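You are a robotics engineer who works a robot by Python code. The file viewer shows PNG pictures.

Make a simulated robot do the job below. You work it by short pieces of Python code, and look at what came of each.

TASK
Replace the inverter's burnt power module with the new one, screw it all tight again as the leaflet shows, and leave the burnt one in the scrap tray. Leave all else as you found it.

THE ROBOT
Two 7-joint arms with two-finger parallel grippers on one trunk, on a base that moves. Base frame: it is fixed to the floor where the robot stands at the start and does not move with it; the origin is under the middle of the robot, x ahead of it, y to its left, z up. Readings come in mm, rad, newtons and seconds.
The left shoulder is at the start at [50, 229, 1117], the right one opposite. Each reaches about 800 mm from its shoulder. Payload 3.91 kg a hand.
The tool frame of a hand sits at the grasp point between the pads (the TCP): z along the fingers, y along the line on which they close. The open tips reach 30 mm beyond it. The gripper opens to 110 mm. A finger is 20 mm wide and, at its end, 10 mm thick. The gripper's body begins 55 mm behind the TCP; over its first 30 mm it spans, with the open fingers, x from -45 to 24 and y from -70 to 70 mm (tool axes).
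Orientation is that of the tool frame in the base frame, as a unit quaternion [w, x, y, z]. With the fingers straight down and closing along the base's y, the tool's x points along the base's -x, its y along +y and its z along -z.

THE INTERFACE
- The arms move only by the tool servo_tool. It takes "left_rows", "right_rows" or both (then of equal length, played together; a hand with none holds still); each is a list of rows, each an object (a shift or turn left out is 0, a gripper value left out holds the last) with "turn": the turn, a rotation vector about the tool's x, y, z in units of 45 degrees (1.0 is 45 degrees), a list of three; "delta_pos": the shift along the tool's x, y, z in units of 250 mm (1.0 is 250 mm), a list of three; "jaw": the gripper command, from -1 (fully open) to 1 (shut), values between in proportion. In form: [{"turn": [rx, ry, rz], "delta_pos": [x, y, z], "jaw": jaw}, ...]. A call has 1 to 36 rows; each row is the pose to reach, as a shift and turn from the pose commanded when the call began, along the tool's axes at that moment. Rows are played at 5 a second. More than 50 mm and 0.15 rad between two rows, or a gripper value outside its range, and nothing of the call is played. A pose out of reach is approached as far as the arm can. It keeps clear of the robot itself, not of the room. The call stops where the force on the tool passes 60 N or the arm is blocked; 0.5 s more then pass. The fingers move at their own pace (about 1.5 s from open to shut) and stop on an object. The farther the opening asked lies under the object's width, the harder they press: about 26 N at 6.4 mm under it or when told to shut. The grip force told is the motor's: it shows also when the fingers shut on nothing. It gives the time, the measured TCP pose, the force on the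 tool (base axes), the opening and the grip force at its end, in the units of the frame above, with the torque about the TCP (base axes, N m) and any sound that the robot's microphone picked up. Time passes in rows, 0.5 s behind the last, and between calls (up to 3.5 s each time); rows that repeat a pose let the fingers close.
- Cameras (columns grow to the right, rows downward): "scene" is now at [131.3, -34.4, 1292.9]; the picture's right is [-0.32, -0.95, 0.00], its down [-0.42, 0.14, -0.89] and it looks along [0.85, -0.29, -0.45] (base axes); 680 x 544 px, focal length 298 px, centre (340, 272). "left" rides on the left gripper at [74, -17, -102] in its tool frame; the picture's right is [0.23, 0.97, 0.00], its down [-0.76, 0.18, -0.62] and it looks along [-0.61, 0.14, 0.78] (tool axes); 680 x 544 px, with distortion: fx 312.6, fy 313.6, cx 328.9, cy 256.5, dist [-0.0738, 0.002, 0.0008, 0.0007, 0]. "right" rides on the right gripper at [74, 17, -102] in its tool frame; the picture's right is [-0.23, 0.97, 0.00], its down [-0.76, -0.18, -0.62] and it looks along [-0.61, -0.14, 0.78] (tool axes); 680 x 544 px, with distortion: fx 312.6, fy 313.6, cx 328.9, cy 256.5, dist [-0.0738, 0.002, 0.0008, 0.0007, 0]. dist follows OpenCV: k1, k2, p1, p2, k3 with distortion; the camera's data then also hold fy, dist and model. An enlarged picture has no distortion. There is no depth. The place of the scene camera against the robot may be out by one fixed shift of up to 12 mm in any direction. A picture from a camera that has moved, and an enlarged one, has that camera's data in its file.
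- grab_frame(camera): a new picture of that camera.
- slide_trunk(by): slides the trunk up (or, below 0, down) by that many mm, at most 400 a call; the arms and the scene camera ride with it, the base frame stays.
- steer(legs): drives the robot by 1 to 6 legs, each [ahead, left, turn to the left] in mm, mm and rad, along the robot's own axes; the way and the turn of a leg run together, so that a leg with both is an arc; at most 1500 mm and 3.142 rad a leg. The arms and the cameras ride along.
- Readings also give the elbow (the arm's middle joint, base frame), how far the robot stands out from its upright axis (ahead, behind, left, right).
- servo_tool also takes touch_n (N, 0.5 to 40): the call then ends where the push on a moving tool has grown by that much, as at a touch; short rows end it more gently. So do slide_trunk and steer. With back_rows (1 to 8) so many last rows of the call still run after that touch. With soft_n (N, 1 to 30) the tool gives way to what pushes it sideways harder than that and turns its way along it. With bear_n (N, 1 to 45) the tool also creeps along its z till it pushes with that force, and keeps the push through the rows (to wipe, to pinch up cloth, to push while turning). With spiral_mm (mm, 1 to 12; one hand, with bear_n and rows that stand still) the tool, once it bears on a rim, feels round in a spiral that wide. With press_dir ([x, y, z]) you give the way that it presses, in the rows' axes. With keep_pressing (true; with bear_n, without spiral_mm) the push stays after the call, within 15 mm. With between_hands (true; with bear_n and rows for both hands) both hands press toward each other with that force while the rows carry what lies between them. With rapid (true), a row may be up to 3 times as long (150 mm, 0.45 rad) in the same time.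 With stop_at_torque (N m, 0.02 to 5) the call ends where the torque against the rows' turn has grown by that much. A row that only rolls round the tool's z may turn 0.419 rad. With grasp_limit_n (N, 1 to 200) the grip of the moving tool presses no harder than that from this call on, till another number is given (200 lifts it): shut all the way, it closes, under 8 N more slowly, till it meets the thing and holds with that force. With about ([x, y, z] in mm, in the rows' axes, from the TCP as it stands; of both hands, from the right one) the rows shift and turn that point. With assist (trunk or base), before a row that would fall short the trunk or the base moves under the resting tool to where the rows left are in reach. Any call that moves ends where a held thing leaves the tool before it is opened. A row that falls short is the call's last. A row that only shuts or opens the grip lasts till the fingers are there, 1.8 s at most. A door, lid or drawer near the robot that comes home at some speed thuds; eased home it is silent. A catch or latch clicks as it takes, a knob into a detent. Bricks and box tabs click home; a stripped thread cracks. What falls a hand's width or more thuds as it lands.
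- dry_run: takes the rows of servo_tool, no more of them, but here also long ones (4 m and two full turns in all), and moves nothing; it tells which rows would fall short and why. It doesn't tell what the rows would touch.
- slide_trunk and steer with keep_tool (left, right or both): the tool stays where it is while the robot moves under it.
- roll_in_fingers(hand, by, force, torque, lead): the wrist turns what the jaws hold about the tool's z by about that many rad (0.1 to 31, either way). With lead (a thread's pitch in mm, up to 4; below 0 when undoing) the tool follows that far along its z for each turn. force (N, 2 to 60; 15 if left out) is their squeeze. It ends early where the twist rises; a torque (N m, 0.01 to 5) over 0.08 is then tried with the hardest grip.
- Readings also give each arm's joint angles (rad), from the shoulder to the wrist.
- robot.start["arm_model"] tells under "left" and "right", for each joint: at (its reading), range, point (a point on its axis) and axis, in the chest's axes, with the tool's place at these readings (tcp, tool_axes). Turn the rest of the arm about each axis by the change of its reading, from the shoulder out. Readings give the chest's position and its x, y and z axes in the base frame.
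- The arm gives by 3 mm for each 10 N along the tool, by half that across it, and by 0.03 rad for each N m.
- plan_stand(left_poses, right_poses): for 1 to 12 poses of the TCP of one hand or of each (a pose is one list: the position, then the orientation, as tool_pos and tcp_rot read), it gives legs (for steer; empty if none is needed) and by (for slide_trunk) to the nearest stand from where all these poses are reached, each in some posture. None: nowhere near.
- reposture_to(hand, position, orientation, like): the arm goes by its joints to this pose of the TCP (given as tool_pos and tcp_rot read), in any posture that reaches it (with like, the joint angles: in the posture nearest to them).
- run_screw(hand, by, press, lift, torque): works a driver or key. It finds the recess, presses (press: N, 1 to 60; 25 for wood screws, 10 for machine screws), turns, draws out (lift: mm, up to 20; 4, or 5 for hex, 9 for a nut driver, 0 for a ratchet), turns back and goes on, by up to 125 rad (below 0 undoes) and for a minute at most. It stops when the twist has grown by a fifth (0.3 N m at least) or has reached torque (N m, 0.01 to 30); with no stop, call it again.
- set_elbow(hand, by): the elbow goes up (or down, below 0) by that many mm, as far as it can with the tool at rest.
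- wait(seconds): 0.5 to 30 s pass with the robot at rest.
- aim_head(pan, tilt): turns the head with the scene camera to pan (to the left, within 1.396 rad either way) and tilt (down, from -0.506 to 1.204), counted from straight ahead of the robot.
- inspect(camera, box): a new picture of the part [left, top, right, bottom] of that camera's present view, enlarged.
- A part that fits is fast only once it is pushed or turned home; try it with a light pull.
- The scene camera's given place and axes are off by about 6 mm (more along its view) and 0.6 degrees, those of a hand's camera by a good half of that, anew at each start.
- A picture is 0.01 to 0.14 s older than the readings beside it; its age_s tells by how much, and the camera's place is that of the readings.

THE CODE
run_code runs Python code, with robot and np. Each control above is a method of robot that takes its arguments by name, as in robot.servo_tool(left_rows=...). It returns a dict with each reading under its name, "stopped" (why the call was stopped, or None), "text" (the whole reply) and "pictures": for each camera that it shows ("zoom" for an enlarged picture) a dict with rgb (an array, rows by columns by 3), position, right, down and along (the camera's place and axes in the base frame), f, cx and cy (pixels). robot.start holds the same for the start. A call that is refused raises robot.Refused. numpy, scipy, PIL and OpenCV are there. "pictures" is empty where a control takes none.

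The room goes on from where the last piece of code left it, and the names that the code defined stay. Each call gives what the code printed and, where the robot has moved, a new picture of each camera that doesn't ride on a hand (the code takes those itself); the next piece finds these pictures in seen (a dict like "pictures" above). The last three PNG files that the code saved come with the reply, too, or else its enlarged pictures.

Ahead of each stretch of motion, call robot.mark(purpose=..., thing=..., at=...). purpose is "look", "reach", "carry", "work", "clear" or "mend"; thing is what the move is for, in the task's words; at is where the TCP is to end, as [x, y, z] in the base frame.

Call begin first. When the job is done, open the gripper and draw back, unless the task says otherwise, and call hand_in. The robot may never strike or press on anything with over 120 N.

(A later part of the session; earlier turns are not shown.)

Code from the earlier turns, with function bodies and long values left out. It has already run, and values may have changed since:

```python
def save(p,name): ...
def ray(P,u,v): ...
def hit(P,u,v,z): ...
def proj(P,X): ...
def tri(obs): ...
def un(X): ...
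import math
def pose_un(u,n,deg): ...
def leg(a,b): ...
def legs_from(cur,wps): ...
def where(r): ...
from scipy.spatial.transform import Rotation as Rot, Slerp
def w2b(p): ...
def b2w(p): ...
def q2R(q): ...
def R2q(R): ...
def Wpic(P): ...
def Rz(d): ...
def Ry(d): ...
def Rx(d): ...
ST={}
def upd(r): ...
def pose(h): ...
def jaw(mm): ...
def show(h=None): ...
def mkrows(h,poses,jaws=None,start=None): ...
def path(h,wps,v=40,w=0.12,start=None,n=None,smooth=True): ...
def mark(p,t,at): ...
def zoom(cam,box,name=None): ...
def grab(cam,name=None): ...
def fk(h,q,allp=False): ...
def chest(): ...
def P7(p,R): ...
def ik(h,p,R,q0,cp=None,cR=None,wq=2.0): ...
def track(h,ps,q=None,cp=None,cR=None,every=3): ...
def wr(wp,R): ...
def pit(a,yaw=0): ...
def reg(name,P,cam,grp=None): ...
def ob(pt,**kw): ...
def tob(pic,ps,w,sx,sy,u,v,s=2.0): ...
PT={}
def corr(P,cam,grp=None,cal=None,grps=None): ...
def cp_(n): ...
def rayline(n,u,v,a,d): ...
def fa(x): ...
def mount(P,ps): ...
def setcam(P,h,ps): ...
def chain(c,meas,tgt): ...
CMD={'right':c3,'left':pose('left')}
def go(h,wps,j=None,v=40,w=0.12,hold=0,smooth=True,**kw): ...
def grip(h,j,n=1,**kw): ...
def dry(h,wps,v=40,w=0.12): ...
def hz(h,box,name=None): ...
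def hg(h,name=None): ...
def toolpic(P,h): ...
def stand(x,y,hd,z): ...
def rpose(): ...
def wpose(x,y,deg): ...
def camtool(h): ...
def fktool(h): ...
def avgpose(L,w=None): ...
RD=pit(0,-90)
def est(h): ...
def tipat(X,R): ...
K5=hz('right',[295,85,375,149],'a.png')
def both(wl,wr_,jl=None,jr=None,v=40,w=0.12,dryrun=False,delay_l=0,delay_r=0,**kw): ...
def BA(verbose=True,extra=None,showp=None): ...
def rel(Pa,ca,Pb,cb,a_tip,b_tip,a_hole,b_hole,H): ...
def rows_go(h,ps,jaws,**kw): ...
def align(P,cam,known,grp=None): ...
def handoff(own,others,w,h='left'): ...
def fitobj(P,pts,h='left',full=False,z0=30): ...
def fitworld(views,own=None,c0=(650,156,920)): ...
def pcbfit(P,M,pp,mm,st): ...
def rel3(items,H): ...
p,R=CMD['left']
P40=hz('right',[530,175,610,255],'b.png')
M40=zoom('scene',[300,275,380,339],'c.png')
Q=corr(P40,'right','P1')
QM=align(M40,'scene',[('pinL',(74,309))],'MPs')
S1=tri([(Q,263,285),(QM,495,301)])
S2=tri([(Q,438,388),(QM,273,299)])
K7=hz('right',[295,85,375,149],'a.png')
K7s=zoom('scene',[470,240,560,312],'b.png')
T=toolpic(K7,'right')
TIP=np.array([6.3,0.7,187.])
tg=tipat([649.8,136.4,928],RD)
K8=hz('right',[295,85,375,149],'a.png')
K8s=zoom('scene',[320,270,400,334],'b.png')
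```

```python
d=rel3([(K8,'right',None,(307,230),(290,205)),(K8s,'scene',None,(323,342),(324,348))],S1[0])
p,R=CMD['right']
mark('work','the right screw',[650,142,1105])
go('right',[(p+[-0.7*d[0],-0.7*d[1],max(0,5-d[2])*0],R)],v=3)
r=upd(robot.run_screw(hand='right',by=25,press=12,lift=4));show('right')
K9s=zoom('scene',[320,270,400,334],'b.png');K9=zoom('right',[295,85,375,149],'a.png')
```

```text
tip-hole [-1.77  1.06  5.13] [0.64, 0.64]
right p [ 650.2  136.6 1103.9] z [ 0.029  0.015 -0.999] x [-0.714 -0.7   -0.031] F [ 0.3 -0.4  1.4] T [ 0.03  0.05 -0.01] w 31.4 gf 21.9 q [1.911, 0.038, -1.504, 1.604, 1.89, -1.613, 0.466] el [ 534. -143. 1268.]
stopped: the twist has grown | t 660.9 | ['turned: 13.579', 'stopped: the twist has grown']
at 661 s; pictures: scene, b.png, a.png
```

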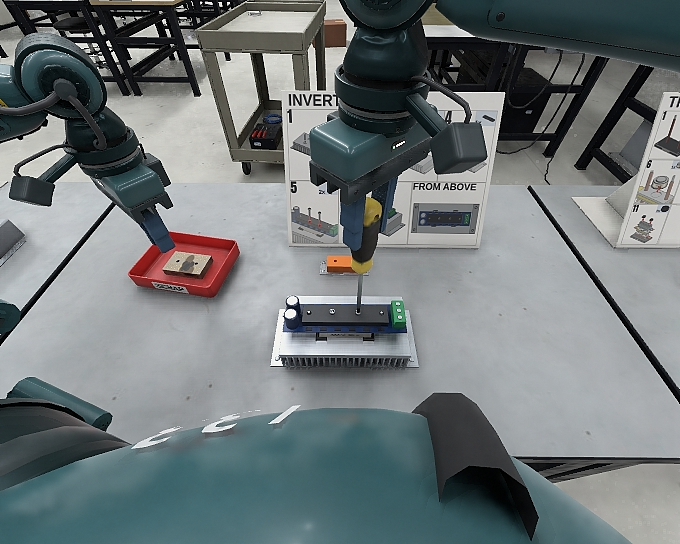

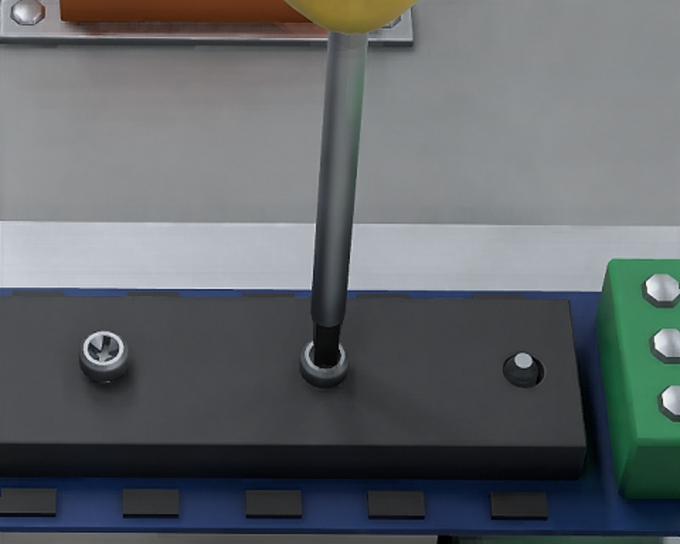

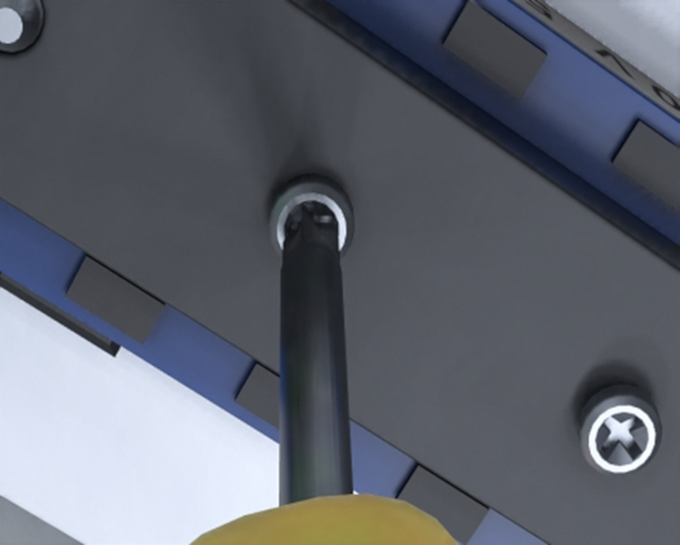

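```python
def snug(ang=0.48,lim=0.5,push=15):
    n=int(round(ang/0.04))
    rows=[{'delta_pos':[0,0,0],'turn':[0,0,0]}]*4+[{'delta_pos':[0,0,0],'turn':[0,0,0.04*(i+1)/(np.pi/4)]} for i in range(n)]+[{'delta_pos':[0,0,0],'turn':[0,0,0.04*n/(np.pi/4)]}]
    R0=pose('right')[1]
    r=upd(robot.servo_tool(right_rows=rows,bear_n=push,stop_at_torque=lim,about=[float(a) for a in TIP]))
    show('right');print('rolled',Rot.from_matrix(R0.T@pose('right')[1]).as_rotvec())
mark('work','the right screw',[650,136.6,1103])
snug()
K10=zoom('right',[295,85,375,149],'a.png');K10s=zoom('scene',[320,270,400,334],'b.png')
```

```text
right p [ 650.3  134.6 1105.2] z [ 0.033  0.02  -0.999] x [-0.94  -0.34  -0.038] F [-0.9 -0.  -0.2] T [0.01 0.06 0.04] w 31.4 gf 21.9 q [1.929, 0.049, -1.524, 1.609, 1.904, -1.588, 0.88] el [ 529. -144. 1274.]
stopped: stopped in row 17 (right hand): the torque grew by the amount asked; the commanded pose is now the measured one | t 665.5 | ["right joints allow a turn about the tool's z of: [2.618, -3.84]", 'stopped in row 17 (right hand): the torque grew by the amount asked; the commanded pose is now the measured one']
rolled [-0.002 -0.006  0.428]
at 666 s; pictures: scene, a.png, b.png
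```

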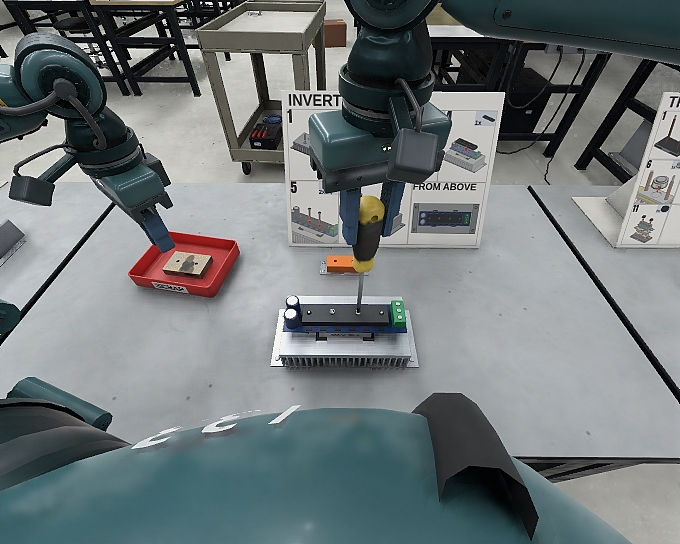

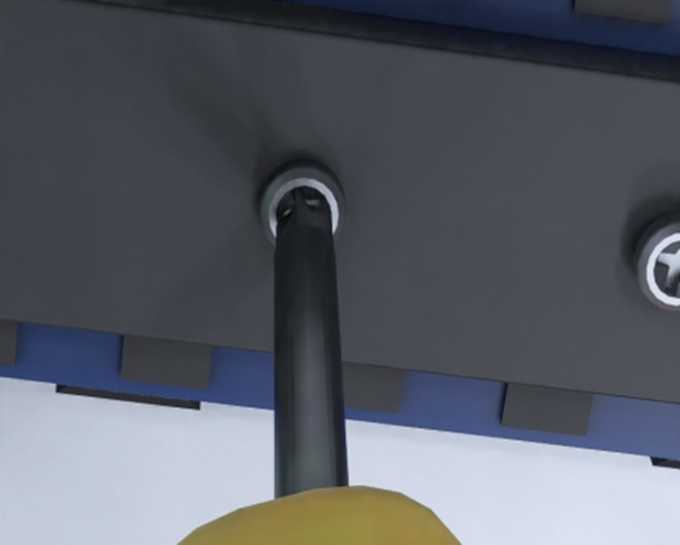

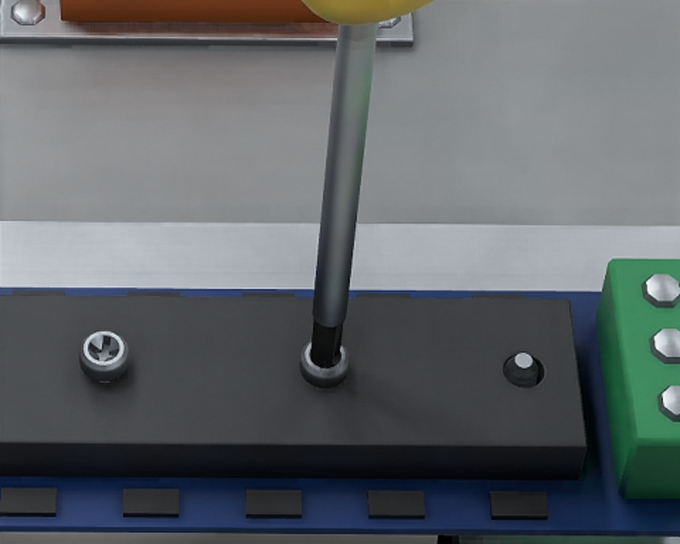

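```python
CMD['right']=est('right');p,R=CMD['right'];yaw=math.degrees(math.atan2(R[1,0],R[0,0]));print(p,yaw)
Rv=pit(0,yaw)
mark('reach','the left screw',[650,178,1114])
ps=[(p+[0,0,-1.5],R)]+path('right',[([650,135.8,p[2]-1.5],Rv)],v=1,w=0.015,start=(p+[0,0,-1.5],R))
rows_go('right',ps,[None]*len(ps));show('right')
K11=hz('right',[295,85,375,149],'a.png')
```

```text
[ 650.81   134.288 1104.956] -160.08488450251497
right p [ 649.7  135.4 1103.4] z [ 0.016  0.004 -1.   ] x [-0.939 -0.342 -0.016] F [1.6 0.1 4.4] T [ 0.09 -0.27  0.  ] w 31.4 gf 22.1 q [1.927, 0.033, -1.525, 1.588, 1.916, -1.609, 0.876] el [ 526. -139. 1272.]
stopped: None | t 666.9 | ["right joints allow a turn about the tool's z of: [2.618, -3.84]"]
at 667 s; pictures: scene, a.png
```

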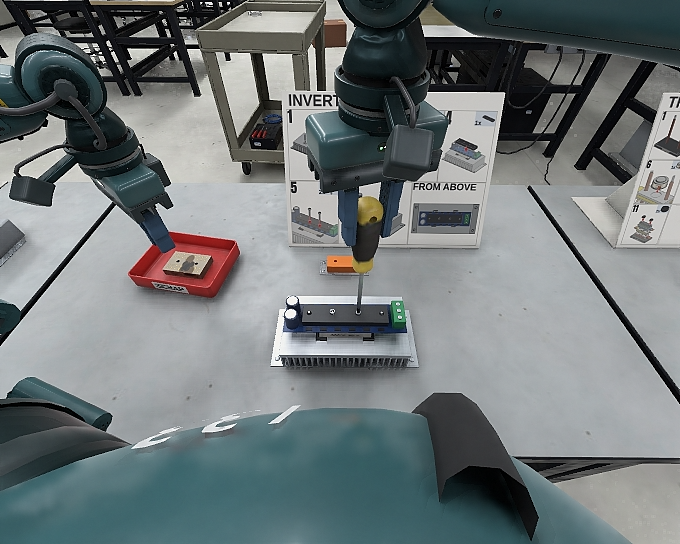

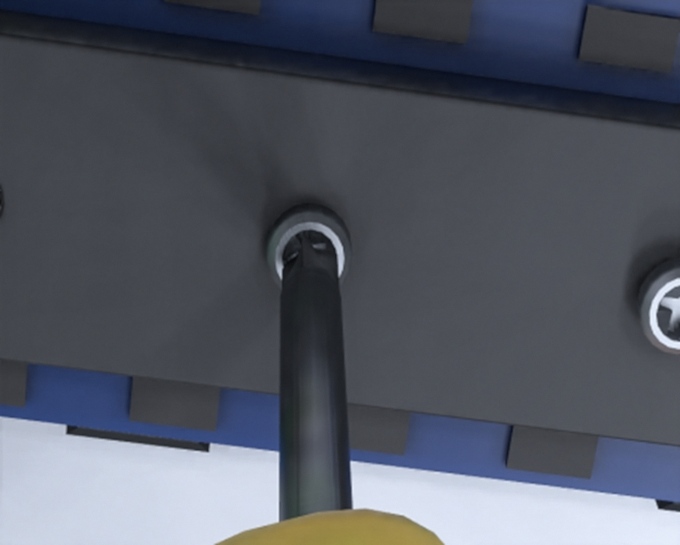

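```python
TIP=np.array([4.0,0.8,187.]);p,R=CMD['right']
tg=tipat([649.7,176.3,927.5],RD)
go('right',[(p+[0,0,14],R),(tipat([649.8,150,933],pit(0,-130))),tipat([649.7,173,933],pit(0,-95)),tg],v=14,w=0.14,hold=1);show('right')
K12=hz('right',[295,85,375,149],'a.png');K12s=zoom('scene',[300,270,380,334],'b.png');K12s['hd']=-20
```

```text
right p [ 652.4  179.8 1112.9] z [-0.003  0.007 -1.   ] x [-0.001 -1.    -0.007] F [-0.4 -1.3 -0.2] T [0.01 0.02 0.  ] w 31.4 gf 22.2 q [1.847, -0.119, -1.407, 1.457, 1.836, -1.723, -0.3] el [ 546.  -96. 1252.]
stopped: None | t 669.5 | ["right joints allow a turn about the tool's z of: [3.84, -2.618]"]
at 670 s; pictures: scene, a.png, b.png
```

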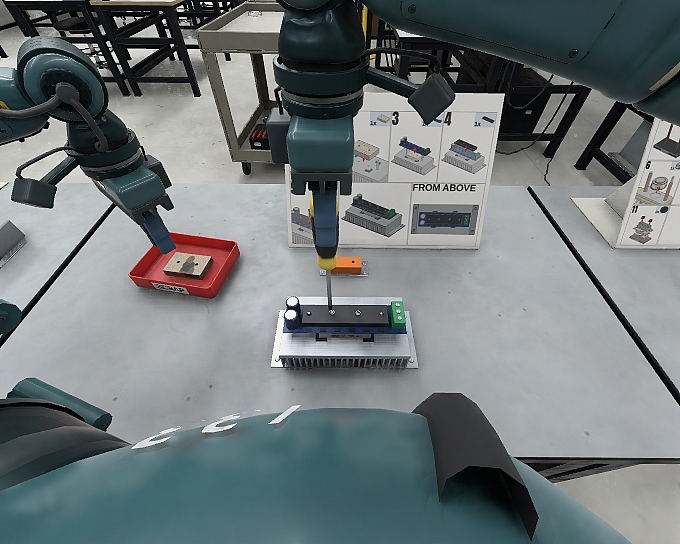

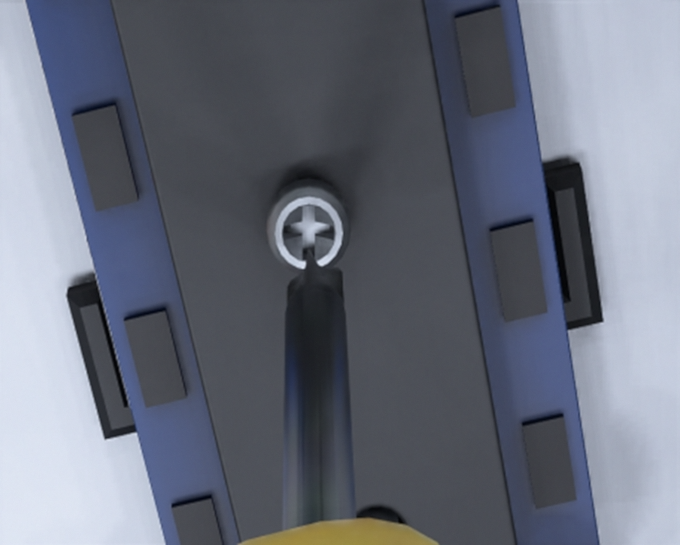

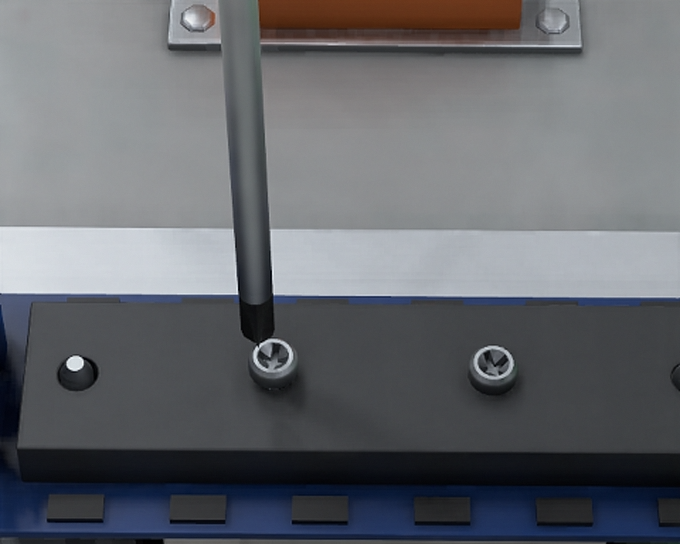

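```python
d=rel3([(K12,'right',None,(314,275),(308,232)),(K12s,'scene',None,(258,346),(273,354))],S2[0])
p,R=CMD['right']
mark('work','the left screw',[650,178,1104])
go('right',[(p+[-0.7*d[0],-0.7*d[1],0],R)],v=3)
r=upd(robot.run_screw(hand='right',by=25,press=12,lift=4));show('right')
K13s=zoom('scene',[300,270,380,334],'b.png');K13=zoom('right',[295,85,375,149],'a.png')
```

```text
tip-hole [-0.    3.14  2.94] [0.54, 0.54]
right p [ 648.5  175.7 1104.7] z [ 0.013  0.01  -1.   ] x [-0.232 -0.973 -0.013] F [ 0.1 -0.4  0.7] T [ 0.06 -0.02 -0.01] w 31.4 gf 22.0 q [1.862, -0.087, -1.459, 1.515, 1.847, -1.655, -0.052] el [ 544. -106. 1259.]
stopped: the twist has grown | t 727.0 | ['turned: 14.312', 'stopped: the twist has grown']
at 727 s; pictures: scene, b.png, a.png
```

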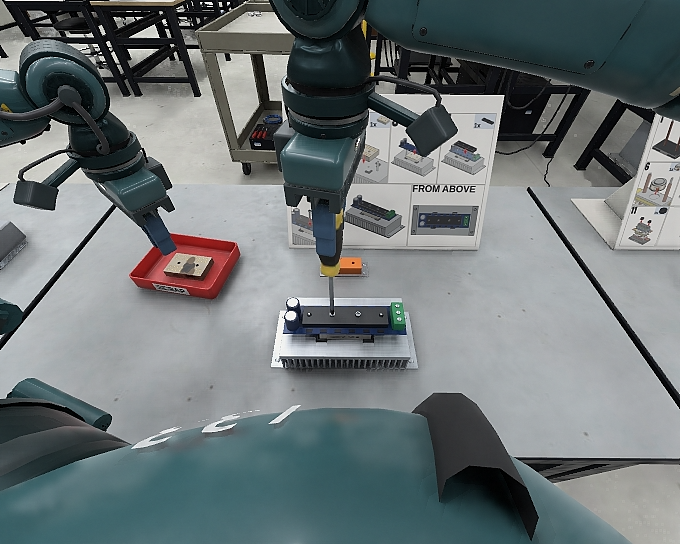

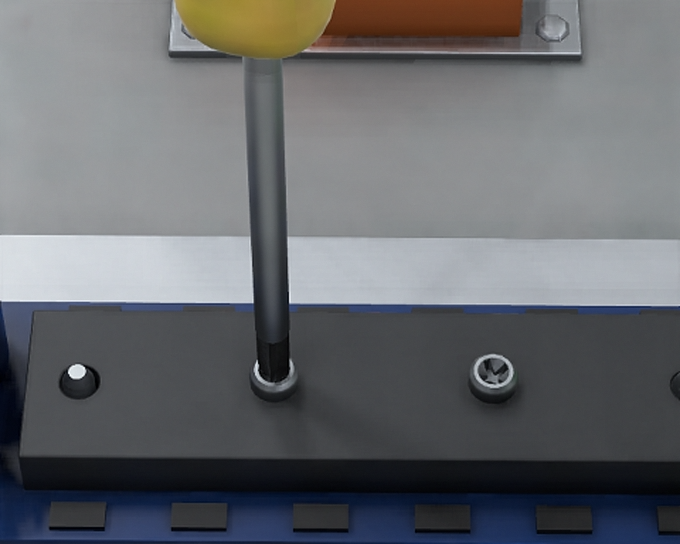

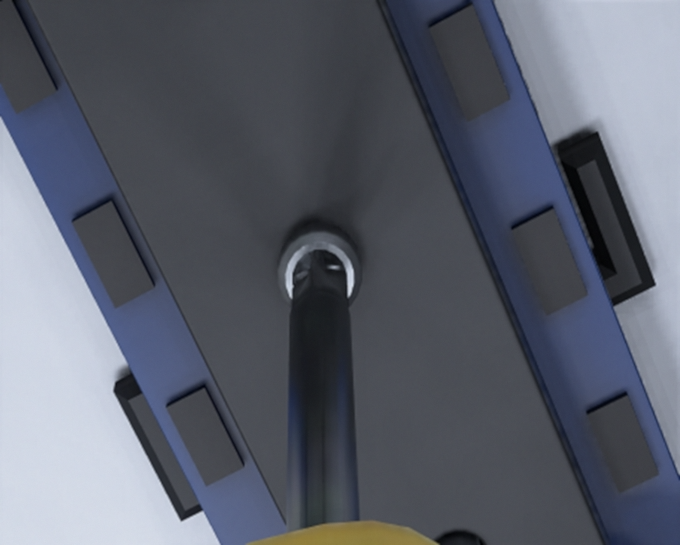

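```python
TIP=np.array([0.8,1.2,187.])
mark('work','the left screw',[649,176,1104])
snug(ang=0.6)
K14=zoom('right',[295,85,375,149],'a.png');K14s=zoom('scene',[300,270,380,334],'b.png')
```

```text
right p [ 648.9  175.9 1104.6] z [ 0.014  0.011 -1.   ] x [-0.593 -0.805 -0.017] F [0.  0.7 0.3] T [ 0.08  0.04 -0.01] w 31.4 gf 22.1 q [1.876, -0.087, -1.473, 1.513, 1.859, -1.642, 0.344] el [ 541. -104. 1265.]
stopped: stopped in row 16 (right hand): the torque grew by the amount asked; the commanded pose is now the measured one | t 731.8 | ["right joints allow a turn about the tool's z of: [3.142, -3.316]", 'stopped in row 16 (right hand): the torque grew by the amount asked; the commanded pose is now the measured one']
rolled [ 0.    -0.002  0.401]
at 732 s; pictures: scene, a.png, b.png
```

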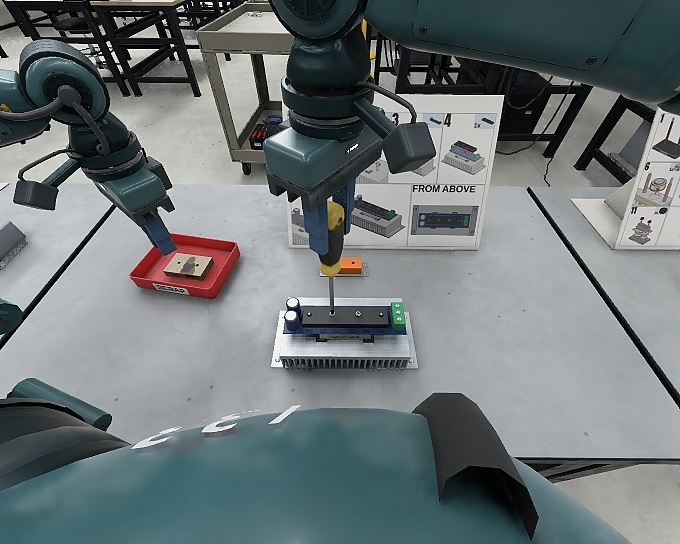

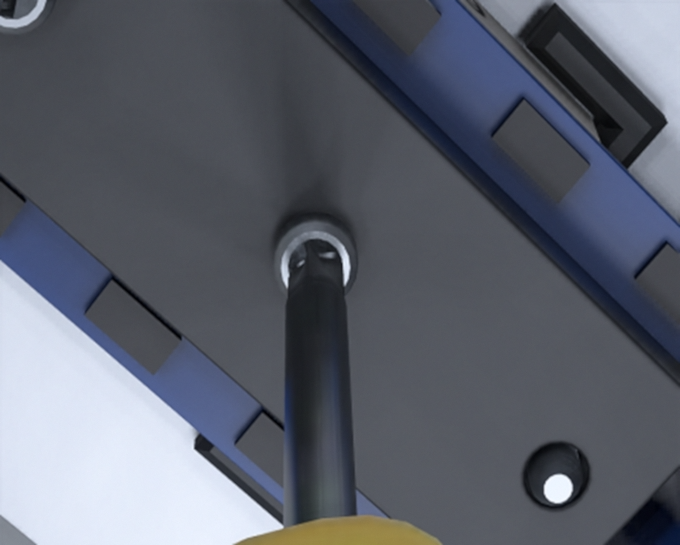

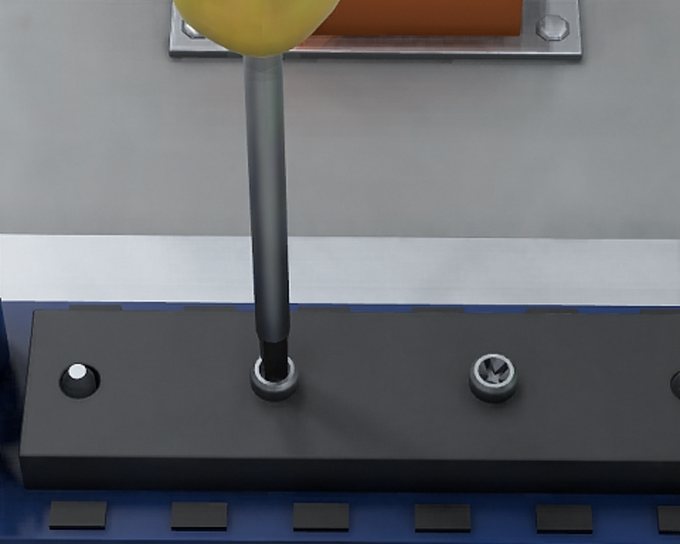

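```python
CMD['right']=est('right');p,R=CMD['right']
wp1=[(p+[0,0,22],R),([650,120,1150],pit(0,-110)),([640,-120,1140],pit(0,-45)),([615,-250,1105],pit(10,-10))]
wp2=[([595,-285,1020],pit(45,-8)),([570,-268,950],pit(78,-8)),([514,-235,905],pit(86,-8)),([511,-233,872],pit(86,-8))]
ps=path('right',wp1+wp2,35,0.14,start=CMD['right']);print(len(ps))
track('right',ps+[(np.array([511,-233,856.]),pit(86,-8))],every=2)
print([ (a+187*b[:,2]).round().tolist() for a,b in ps[::2]])
print(robot.dry_run(right_rows=mkrows('right',ps[:35]+[(np.array([511,-233,856.]),pit(86,-8))],start=CMD['right']))['text'])
```

```text
30
0 [ 649.  176. 1112.] [ 1.89 -0.09 -1.46  1.5   1.87 -1.66  0.34] 0.0 [ 542. -106. 1267.]
2 [ 650.  141. 1141.] [ 1.91 -0.   -1.41  1.52  1.9  -1.73  0.12] 0.0 [ 533. -131. 1274.]
4 [ 649.   86. 1149.] [ 1.88  0.15 -1.37  1.61  1.89 -1.8  -0.21] 0.0 [ 520. -176. 1266.]
6 [ 646.   28. 1146.] [ 1.83  0.3  -1.34  1.69  1.86 -1.84 -0.55] 0.0 [ 500. -220. 1251.]
8 [ 644.  -29. 1144.] [ 1.79  0.45 -1.31  1.73  1.84 -1.88 -0.92] 0.0 [ 474. -257. 1237.]
10 [ 641.  -86. 1141.] [ 1.76  0.59 -1.28  1.74  1.8  -1.92 -1.33] 0.0 [ 446. -288. 1224.]
12 [ 636. -143. 1134.] [ 1.72  0.73 -1.27  1.77  1.74 -1.93 -1.73] 0.0 [ 412. -314. 1211.]
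14 [ 625. -198. 1119.] [ 1.68  0.9  -1.25  1.82  1.66 -1.87 -2.13] 0.0 [ 368. -338. 1197.]
16 [ 614. -251. 1103.] [ 1.62  1.06 -1.24  1.85  1.59 -1.77 -2.53] 0.0 [ 319. -354. 1184.]
18 [ 606. -266. 1065.] [ 1.49  1.29 -1.25  2.08  1.41 -1.41 -2.54] 0.0 [ 250. -362. 1167.]
20 [ 597. -282. 1027.] [ 1.35  1.51 -1.34  2.23  1.15 -0.96 -2.5 ] 0.0 [ 184. -354. 1164.]
22 [ 586. -279.  994.] [ 1.23  1.63 -1.53  2.33  0.51 -0.58 -2.07] 0.0 [ 149. -344. 1169.]
24 [ 574. -271.  961.] [ 1.15  1.61 -1.79  2.31 -0.65 -0.58 -1.15] 0.1 [ 150. -345. 1162.]
26 [ 538. -249.  924.] [ 0.98  1.54 -1.95  2.26 -1.21 -0.9  -0.79] 0.0 [ 164. -348. 1147.]
28 [ 512. -233.  880.] [ 0.86  1.42 -2.05  2.15 -1.38 -1.14 -0.71] 0.0 [ 189. -351. 1120.]
30 [ 511. -233.  856.] [ 0.82  1.35 -2.06  2.08 -1.39 -1.19 -0.68] 0.0 [ 203. -351. 1104.]
[[652.0, 178.0, 925.0], [651.0, 142.0, 954.0], [649.0, 86.0, 962.0], [646.0, 28.0, 959.0], [644.0, -29.0, 957.0], [641.0, -86.0, 954.0], [641.0, -145.0, 947.0], [644.0, -204.0, 933.0], [650.0, -257.0, 919.0], [688.0, -279.0, 898.0], [721.0, -300.0, 888.0], [742.0, -301.0, 893.0], [751.0, -295.0, 906.0], [721.0, -275.0, 900.0], [696.0, -259.0, 867.0]]
every row is in reach
at 732 s; pictures: scene
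```

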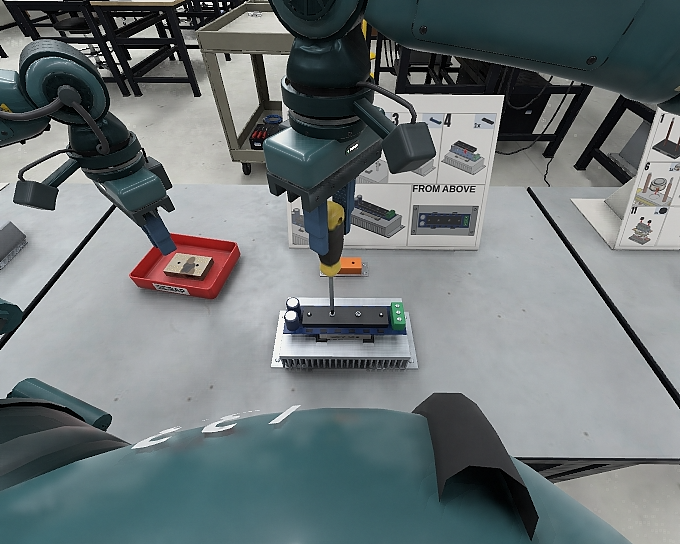

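```python
mark('carry','the screwdriver',[509,-233,858])
RP=pit(86,-8)
a=[(p+[0,0,4],R),(p+[0,0,12],R)]
ps=a+path('right',[(p+[0,0,30],R)]+wp1[1:]+wp2[:2]+[([512,-234,905],RP),([509,-233,890],RP)],35,0.13,start=a[-1]);print(len(ps))
rows_go('right',ps,[None]*len(ps));show('right')
FIN1=zoom('scene',[265,280,425,380],'a.png')
upd(robot.aim_head(pan=-0.35,tilt=0.85))
K15=hg('right','b.png')
```

```text
33
right p [ 506.3 -233.   890.8] z [ 0.989 -0.133 -0.071] x [ 0.07  -0.01   0.998] F [-1.   0.3 -0.3] T [-0.02  0.07 -0.02] w 31.4 gf 22.5 q [0.962, 1.457, -2.149, 2.19, -1.388, -1.127, -0.707] el [ 180. -349. 1128.]
stopped: None | t 738.9 | ["right joints allow a turn about the tool's z of: [3.665, -2.269]"]
at 740 s; pictures: scene, a.png, b.png
```

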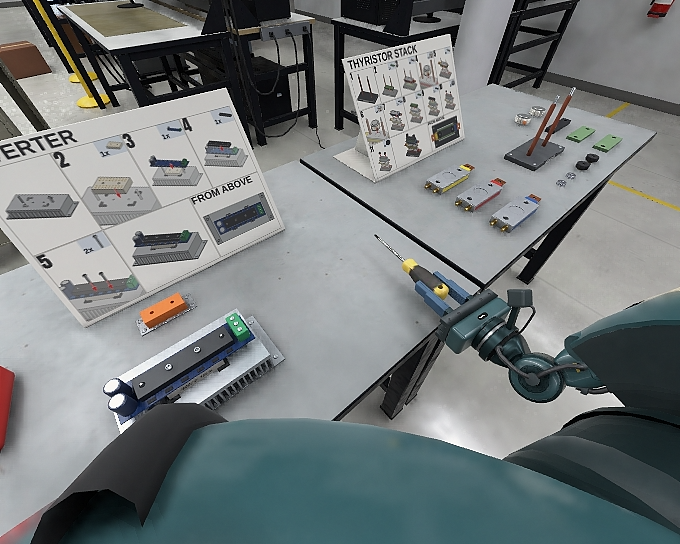

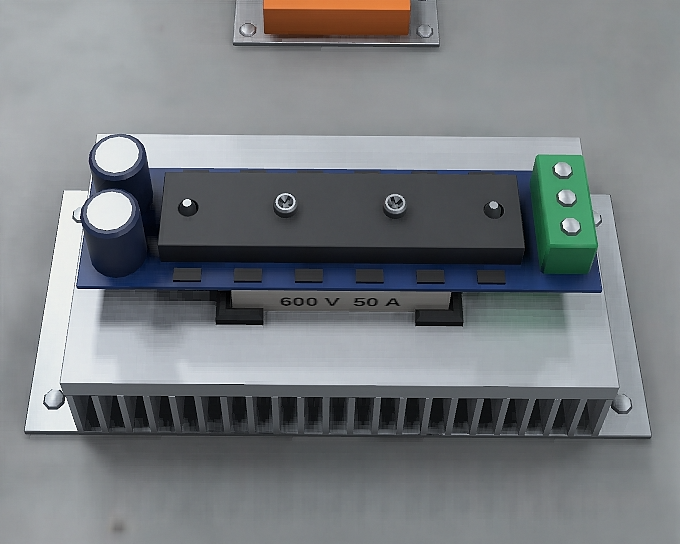

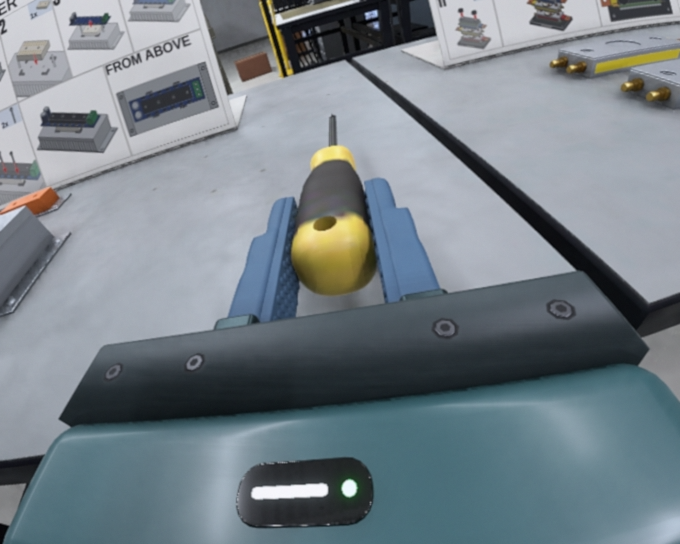

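```python
RP=pit(85.6,-8.5)
go('right',[([510,-233,868],RP)],v=12,touch_n=4);show('right')
if ST['stopped'] is None: go('right',[([510,-233,853],RP)],v=2.5,touch_n=2.5);show('right')
print(CMD['right'][0])
K16=zoom('scene',[360,225,500,337],'a.png')
```

```text
right p [ 508.8 -235.4  866.7] z [ 0.987 -0.142 -0.073] x [ 0.073 -0.01   0.997] F [-0.1  0.5 -0.5] T [0.02 0.08 0.  ] w 31.4 gf 21.7 q [0.925, 1.388, -2.15, 2.115, -1.379, -1.176, -0.688] el [ 200. -353. 1114.]
stopped: None | t 741.8 | ["right joints allow a turn about the tool's z of: [3.665, -2.269]"]
right p [ 510.3 -234.9  858.8] z [ 0.987 -0.142 -0.073] x [ 0.073 -0.01   0.997] F [-0.   0.8  0.3] T [-0.04  0.05 -0.02] w 31.4 gf 22.1 q [0.908, 1.354, -2.147, 2.084, -1.375, -1.197, -0.681] el [ 206. -351. 1109.]
stopped: stopped in row 6 (right hand): the force on the tool changed by as much as was asked; the commanded pose now lies on the row's line, as far along as the tool got | t 743.5 | ["right joints allow a turn about the tool's z of: [3.665, -2.269]", "stopped in row 6 (right hand): the force on the tool changed by as much as was asked; the commanded pose now lies on the row's line, as far along as the tool got"]
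[ 510.    -233.     858.769]
at 744 s; pictures: scene, a.png
```

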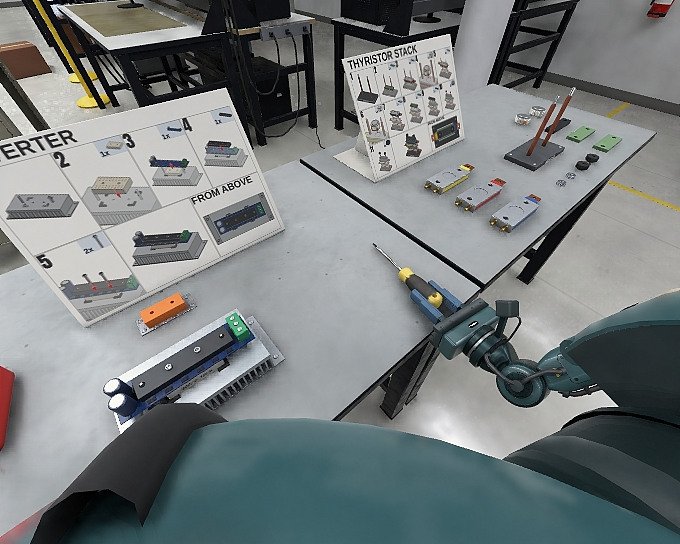

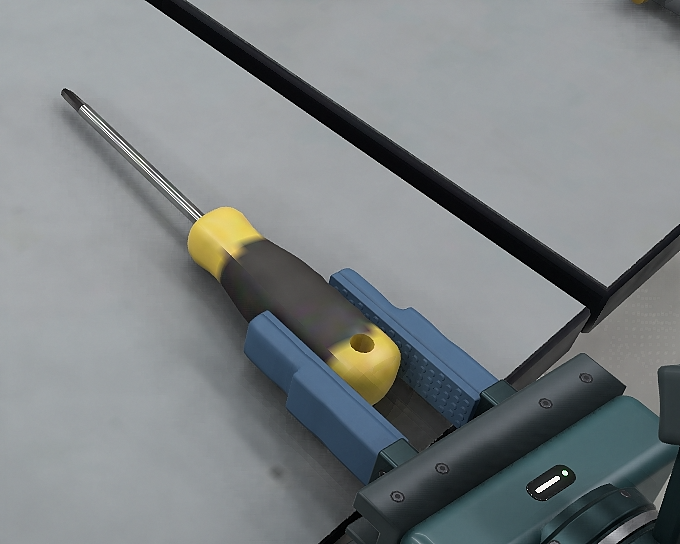

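```python
p,R=CMD['right']
mark('clear','the screwdriver',[480,-250,960])
grip('right',jaw(52))
wr_=[(p+[-12,2,18],R),(p+[-22,0,55],R),([485,-255,960],pit(80,-8))]
a=path('right',wr_,22,start=CMD['right']);n=len(a)
b=path('left',[([700,440,1050],pit(0,150))],start=CMD['left'],n=n)
r=upd(robot.servo_tool(right_rows=mkrows('right',a,[jaw(52)]*2+[-1]*(n-2),start=CMD['right']),left_rows=mkrows('left',b,[-1]*n,start=CMD['left'])))
CMD['right']=a[-1];CMD['left']=b[-1];show()
Zd=zoom('scene',[340,215,500,343],'a.png');Zd['hd']=-20
upd(robot.aim_head(pan=0.35,tilt=0.85))
FIN2=zoom('scene',[110,190,430,446],'b.png');FIN3=zoom('scene',[300,275,380,339],'c.png')
```

```text
left p [ 701.6  441.9 1051. ] z [ 0.002  0.002 -1.   ] x [-0.862  0.506 -0.001] F [-1.  -0.5  0.9] T [-0.02  0.   -0.04] w 110.0 gf 0.0 q [1.424, 1.618, -1.159, 2.217, -1.405, 1.777, -2.707] el [ 519.  670. 1175.]
right p [ 485.9 -253.9  960.5] z [ 0.976 -0.134 -0.17 ] x [ 0.169 -0.02   0.985] F [-0.4 -0.4 -0.8] T [ 0.01 -0.02 -0.01] w 110.2 gf 0.0 q [0.995, 1.829, -1.962, 2.416, -1.316, -0.757, -0.709] el [  97. -319. 1195.]
stopped: None | t 746.4 | ["left joints allow a turn about the tool's z of: [0.175, -5.585]", "right joints allow a turn about the tool's z of: [3.84, -2.269]"]
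at 748 s; pictures: scene, a.png, b.png, c.png
```

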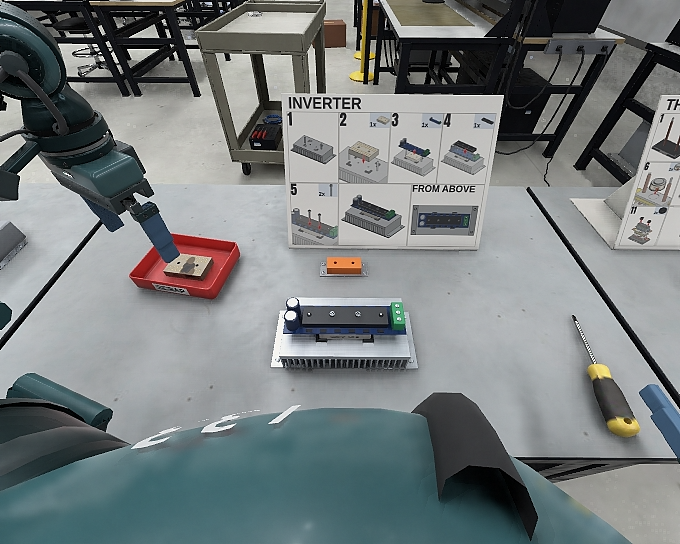

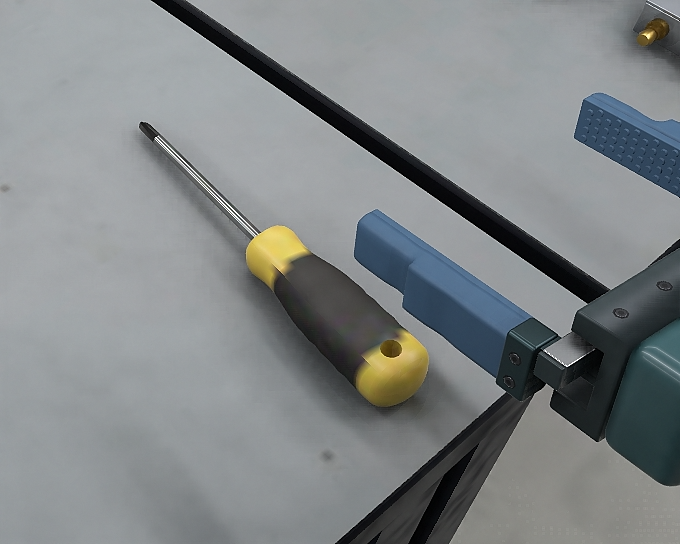

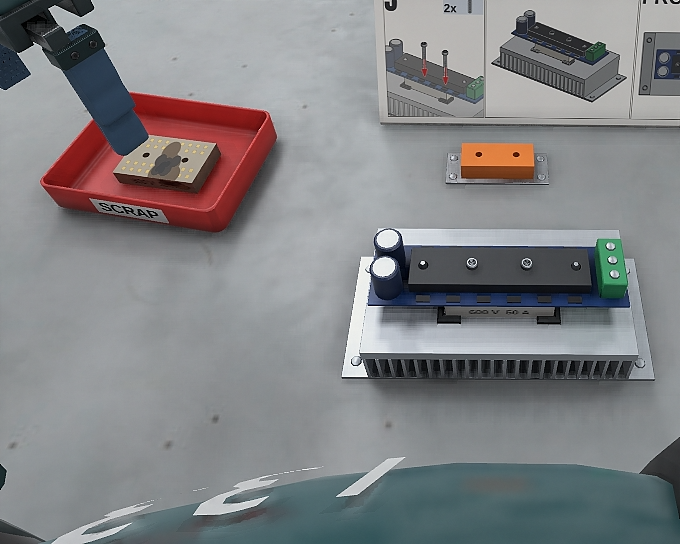

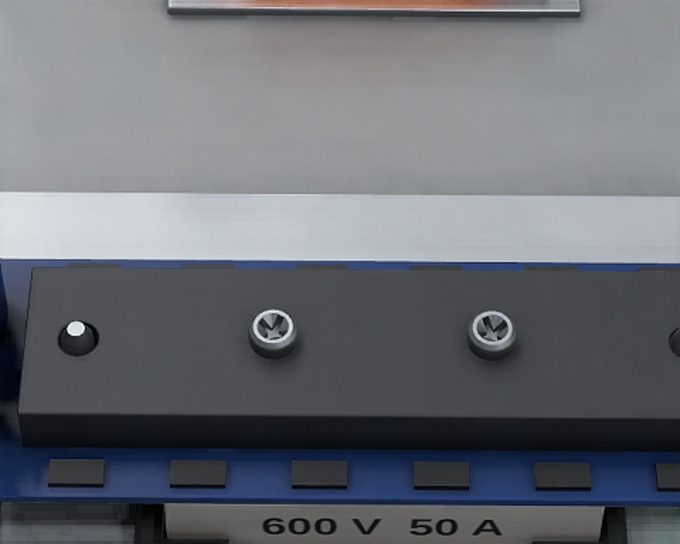

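```python
Q=corr(Zd,'scene','MPs')
a=hit(Q,390,348,871);b=hit(Q,139,124,846);print(a,PT['dhole'],b,PT['dtip'],math.degrees(math.atan2(b[1]-a[1],b[0]-a[0])))
```

```text
[ 511.25  -227.049  871.   ] [ 519.165 -231.582  870.496] [ 697.117 -260.549  846.   ] [ 704.734 -270.608  846.084] -10.21706791691611
at 748 s; pictures: none, as the robot has not moved
```

Request:
hand_in()

```text
Handed in.
```

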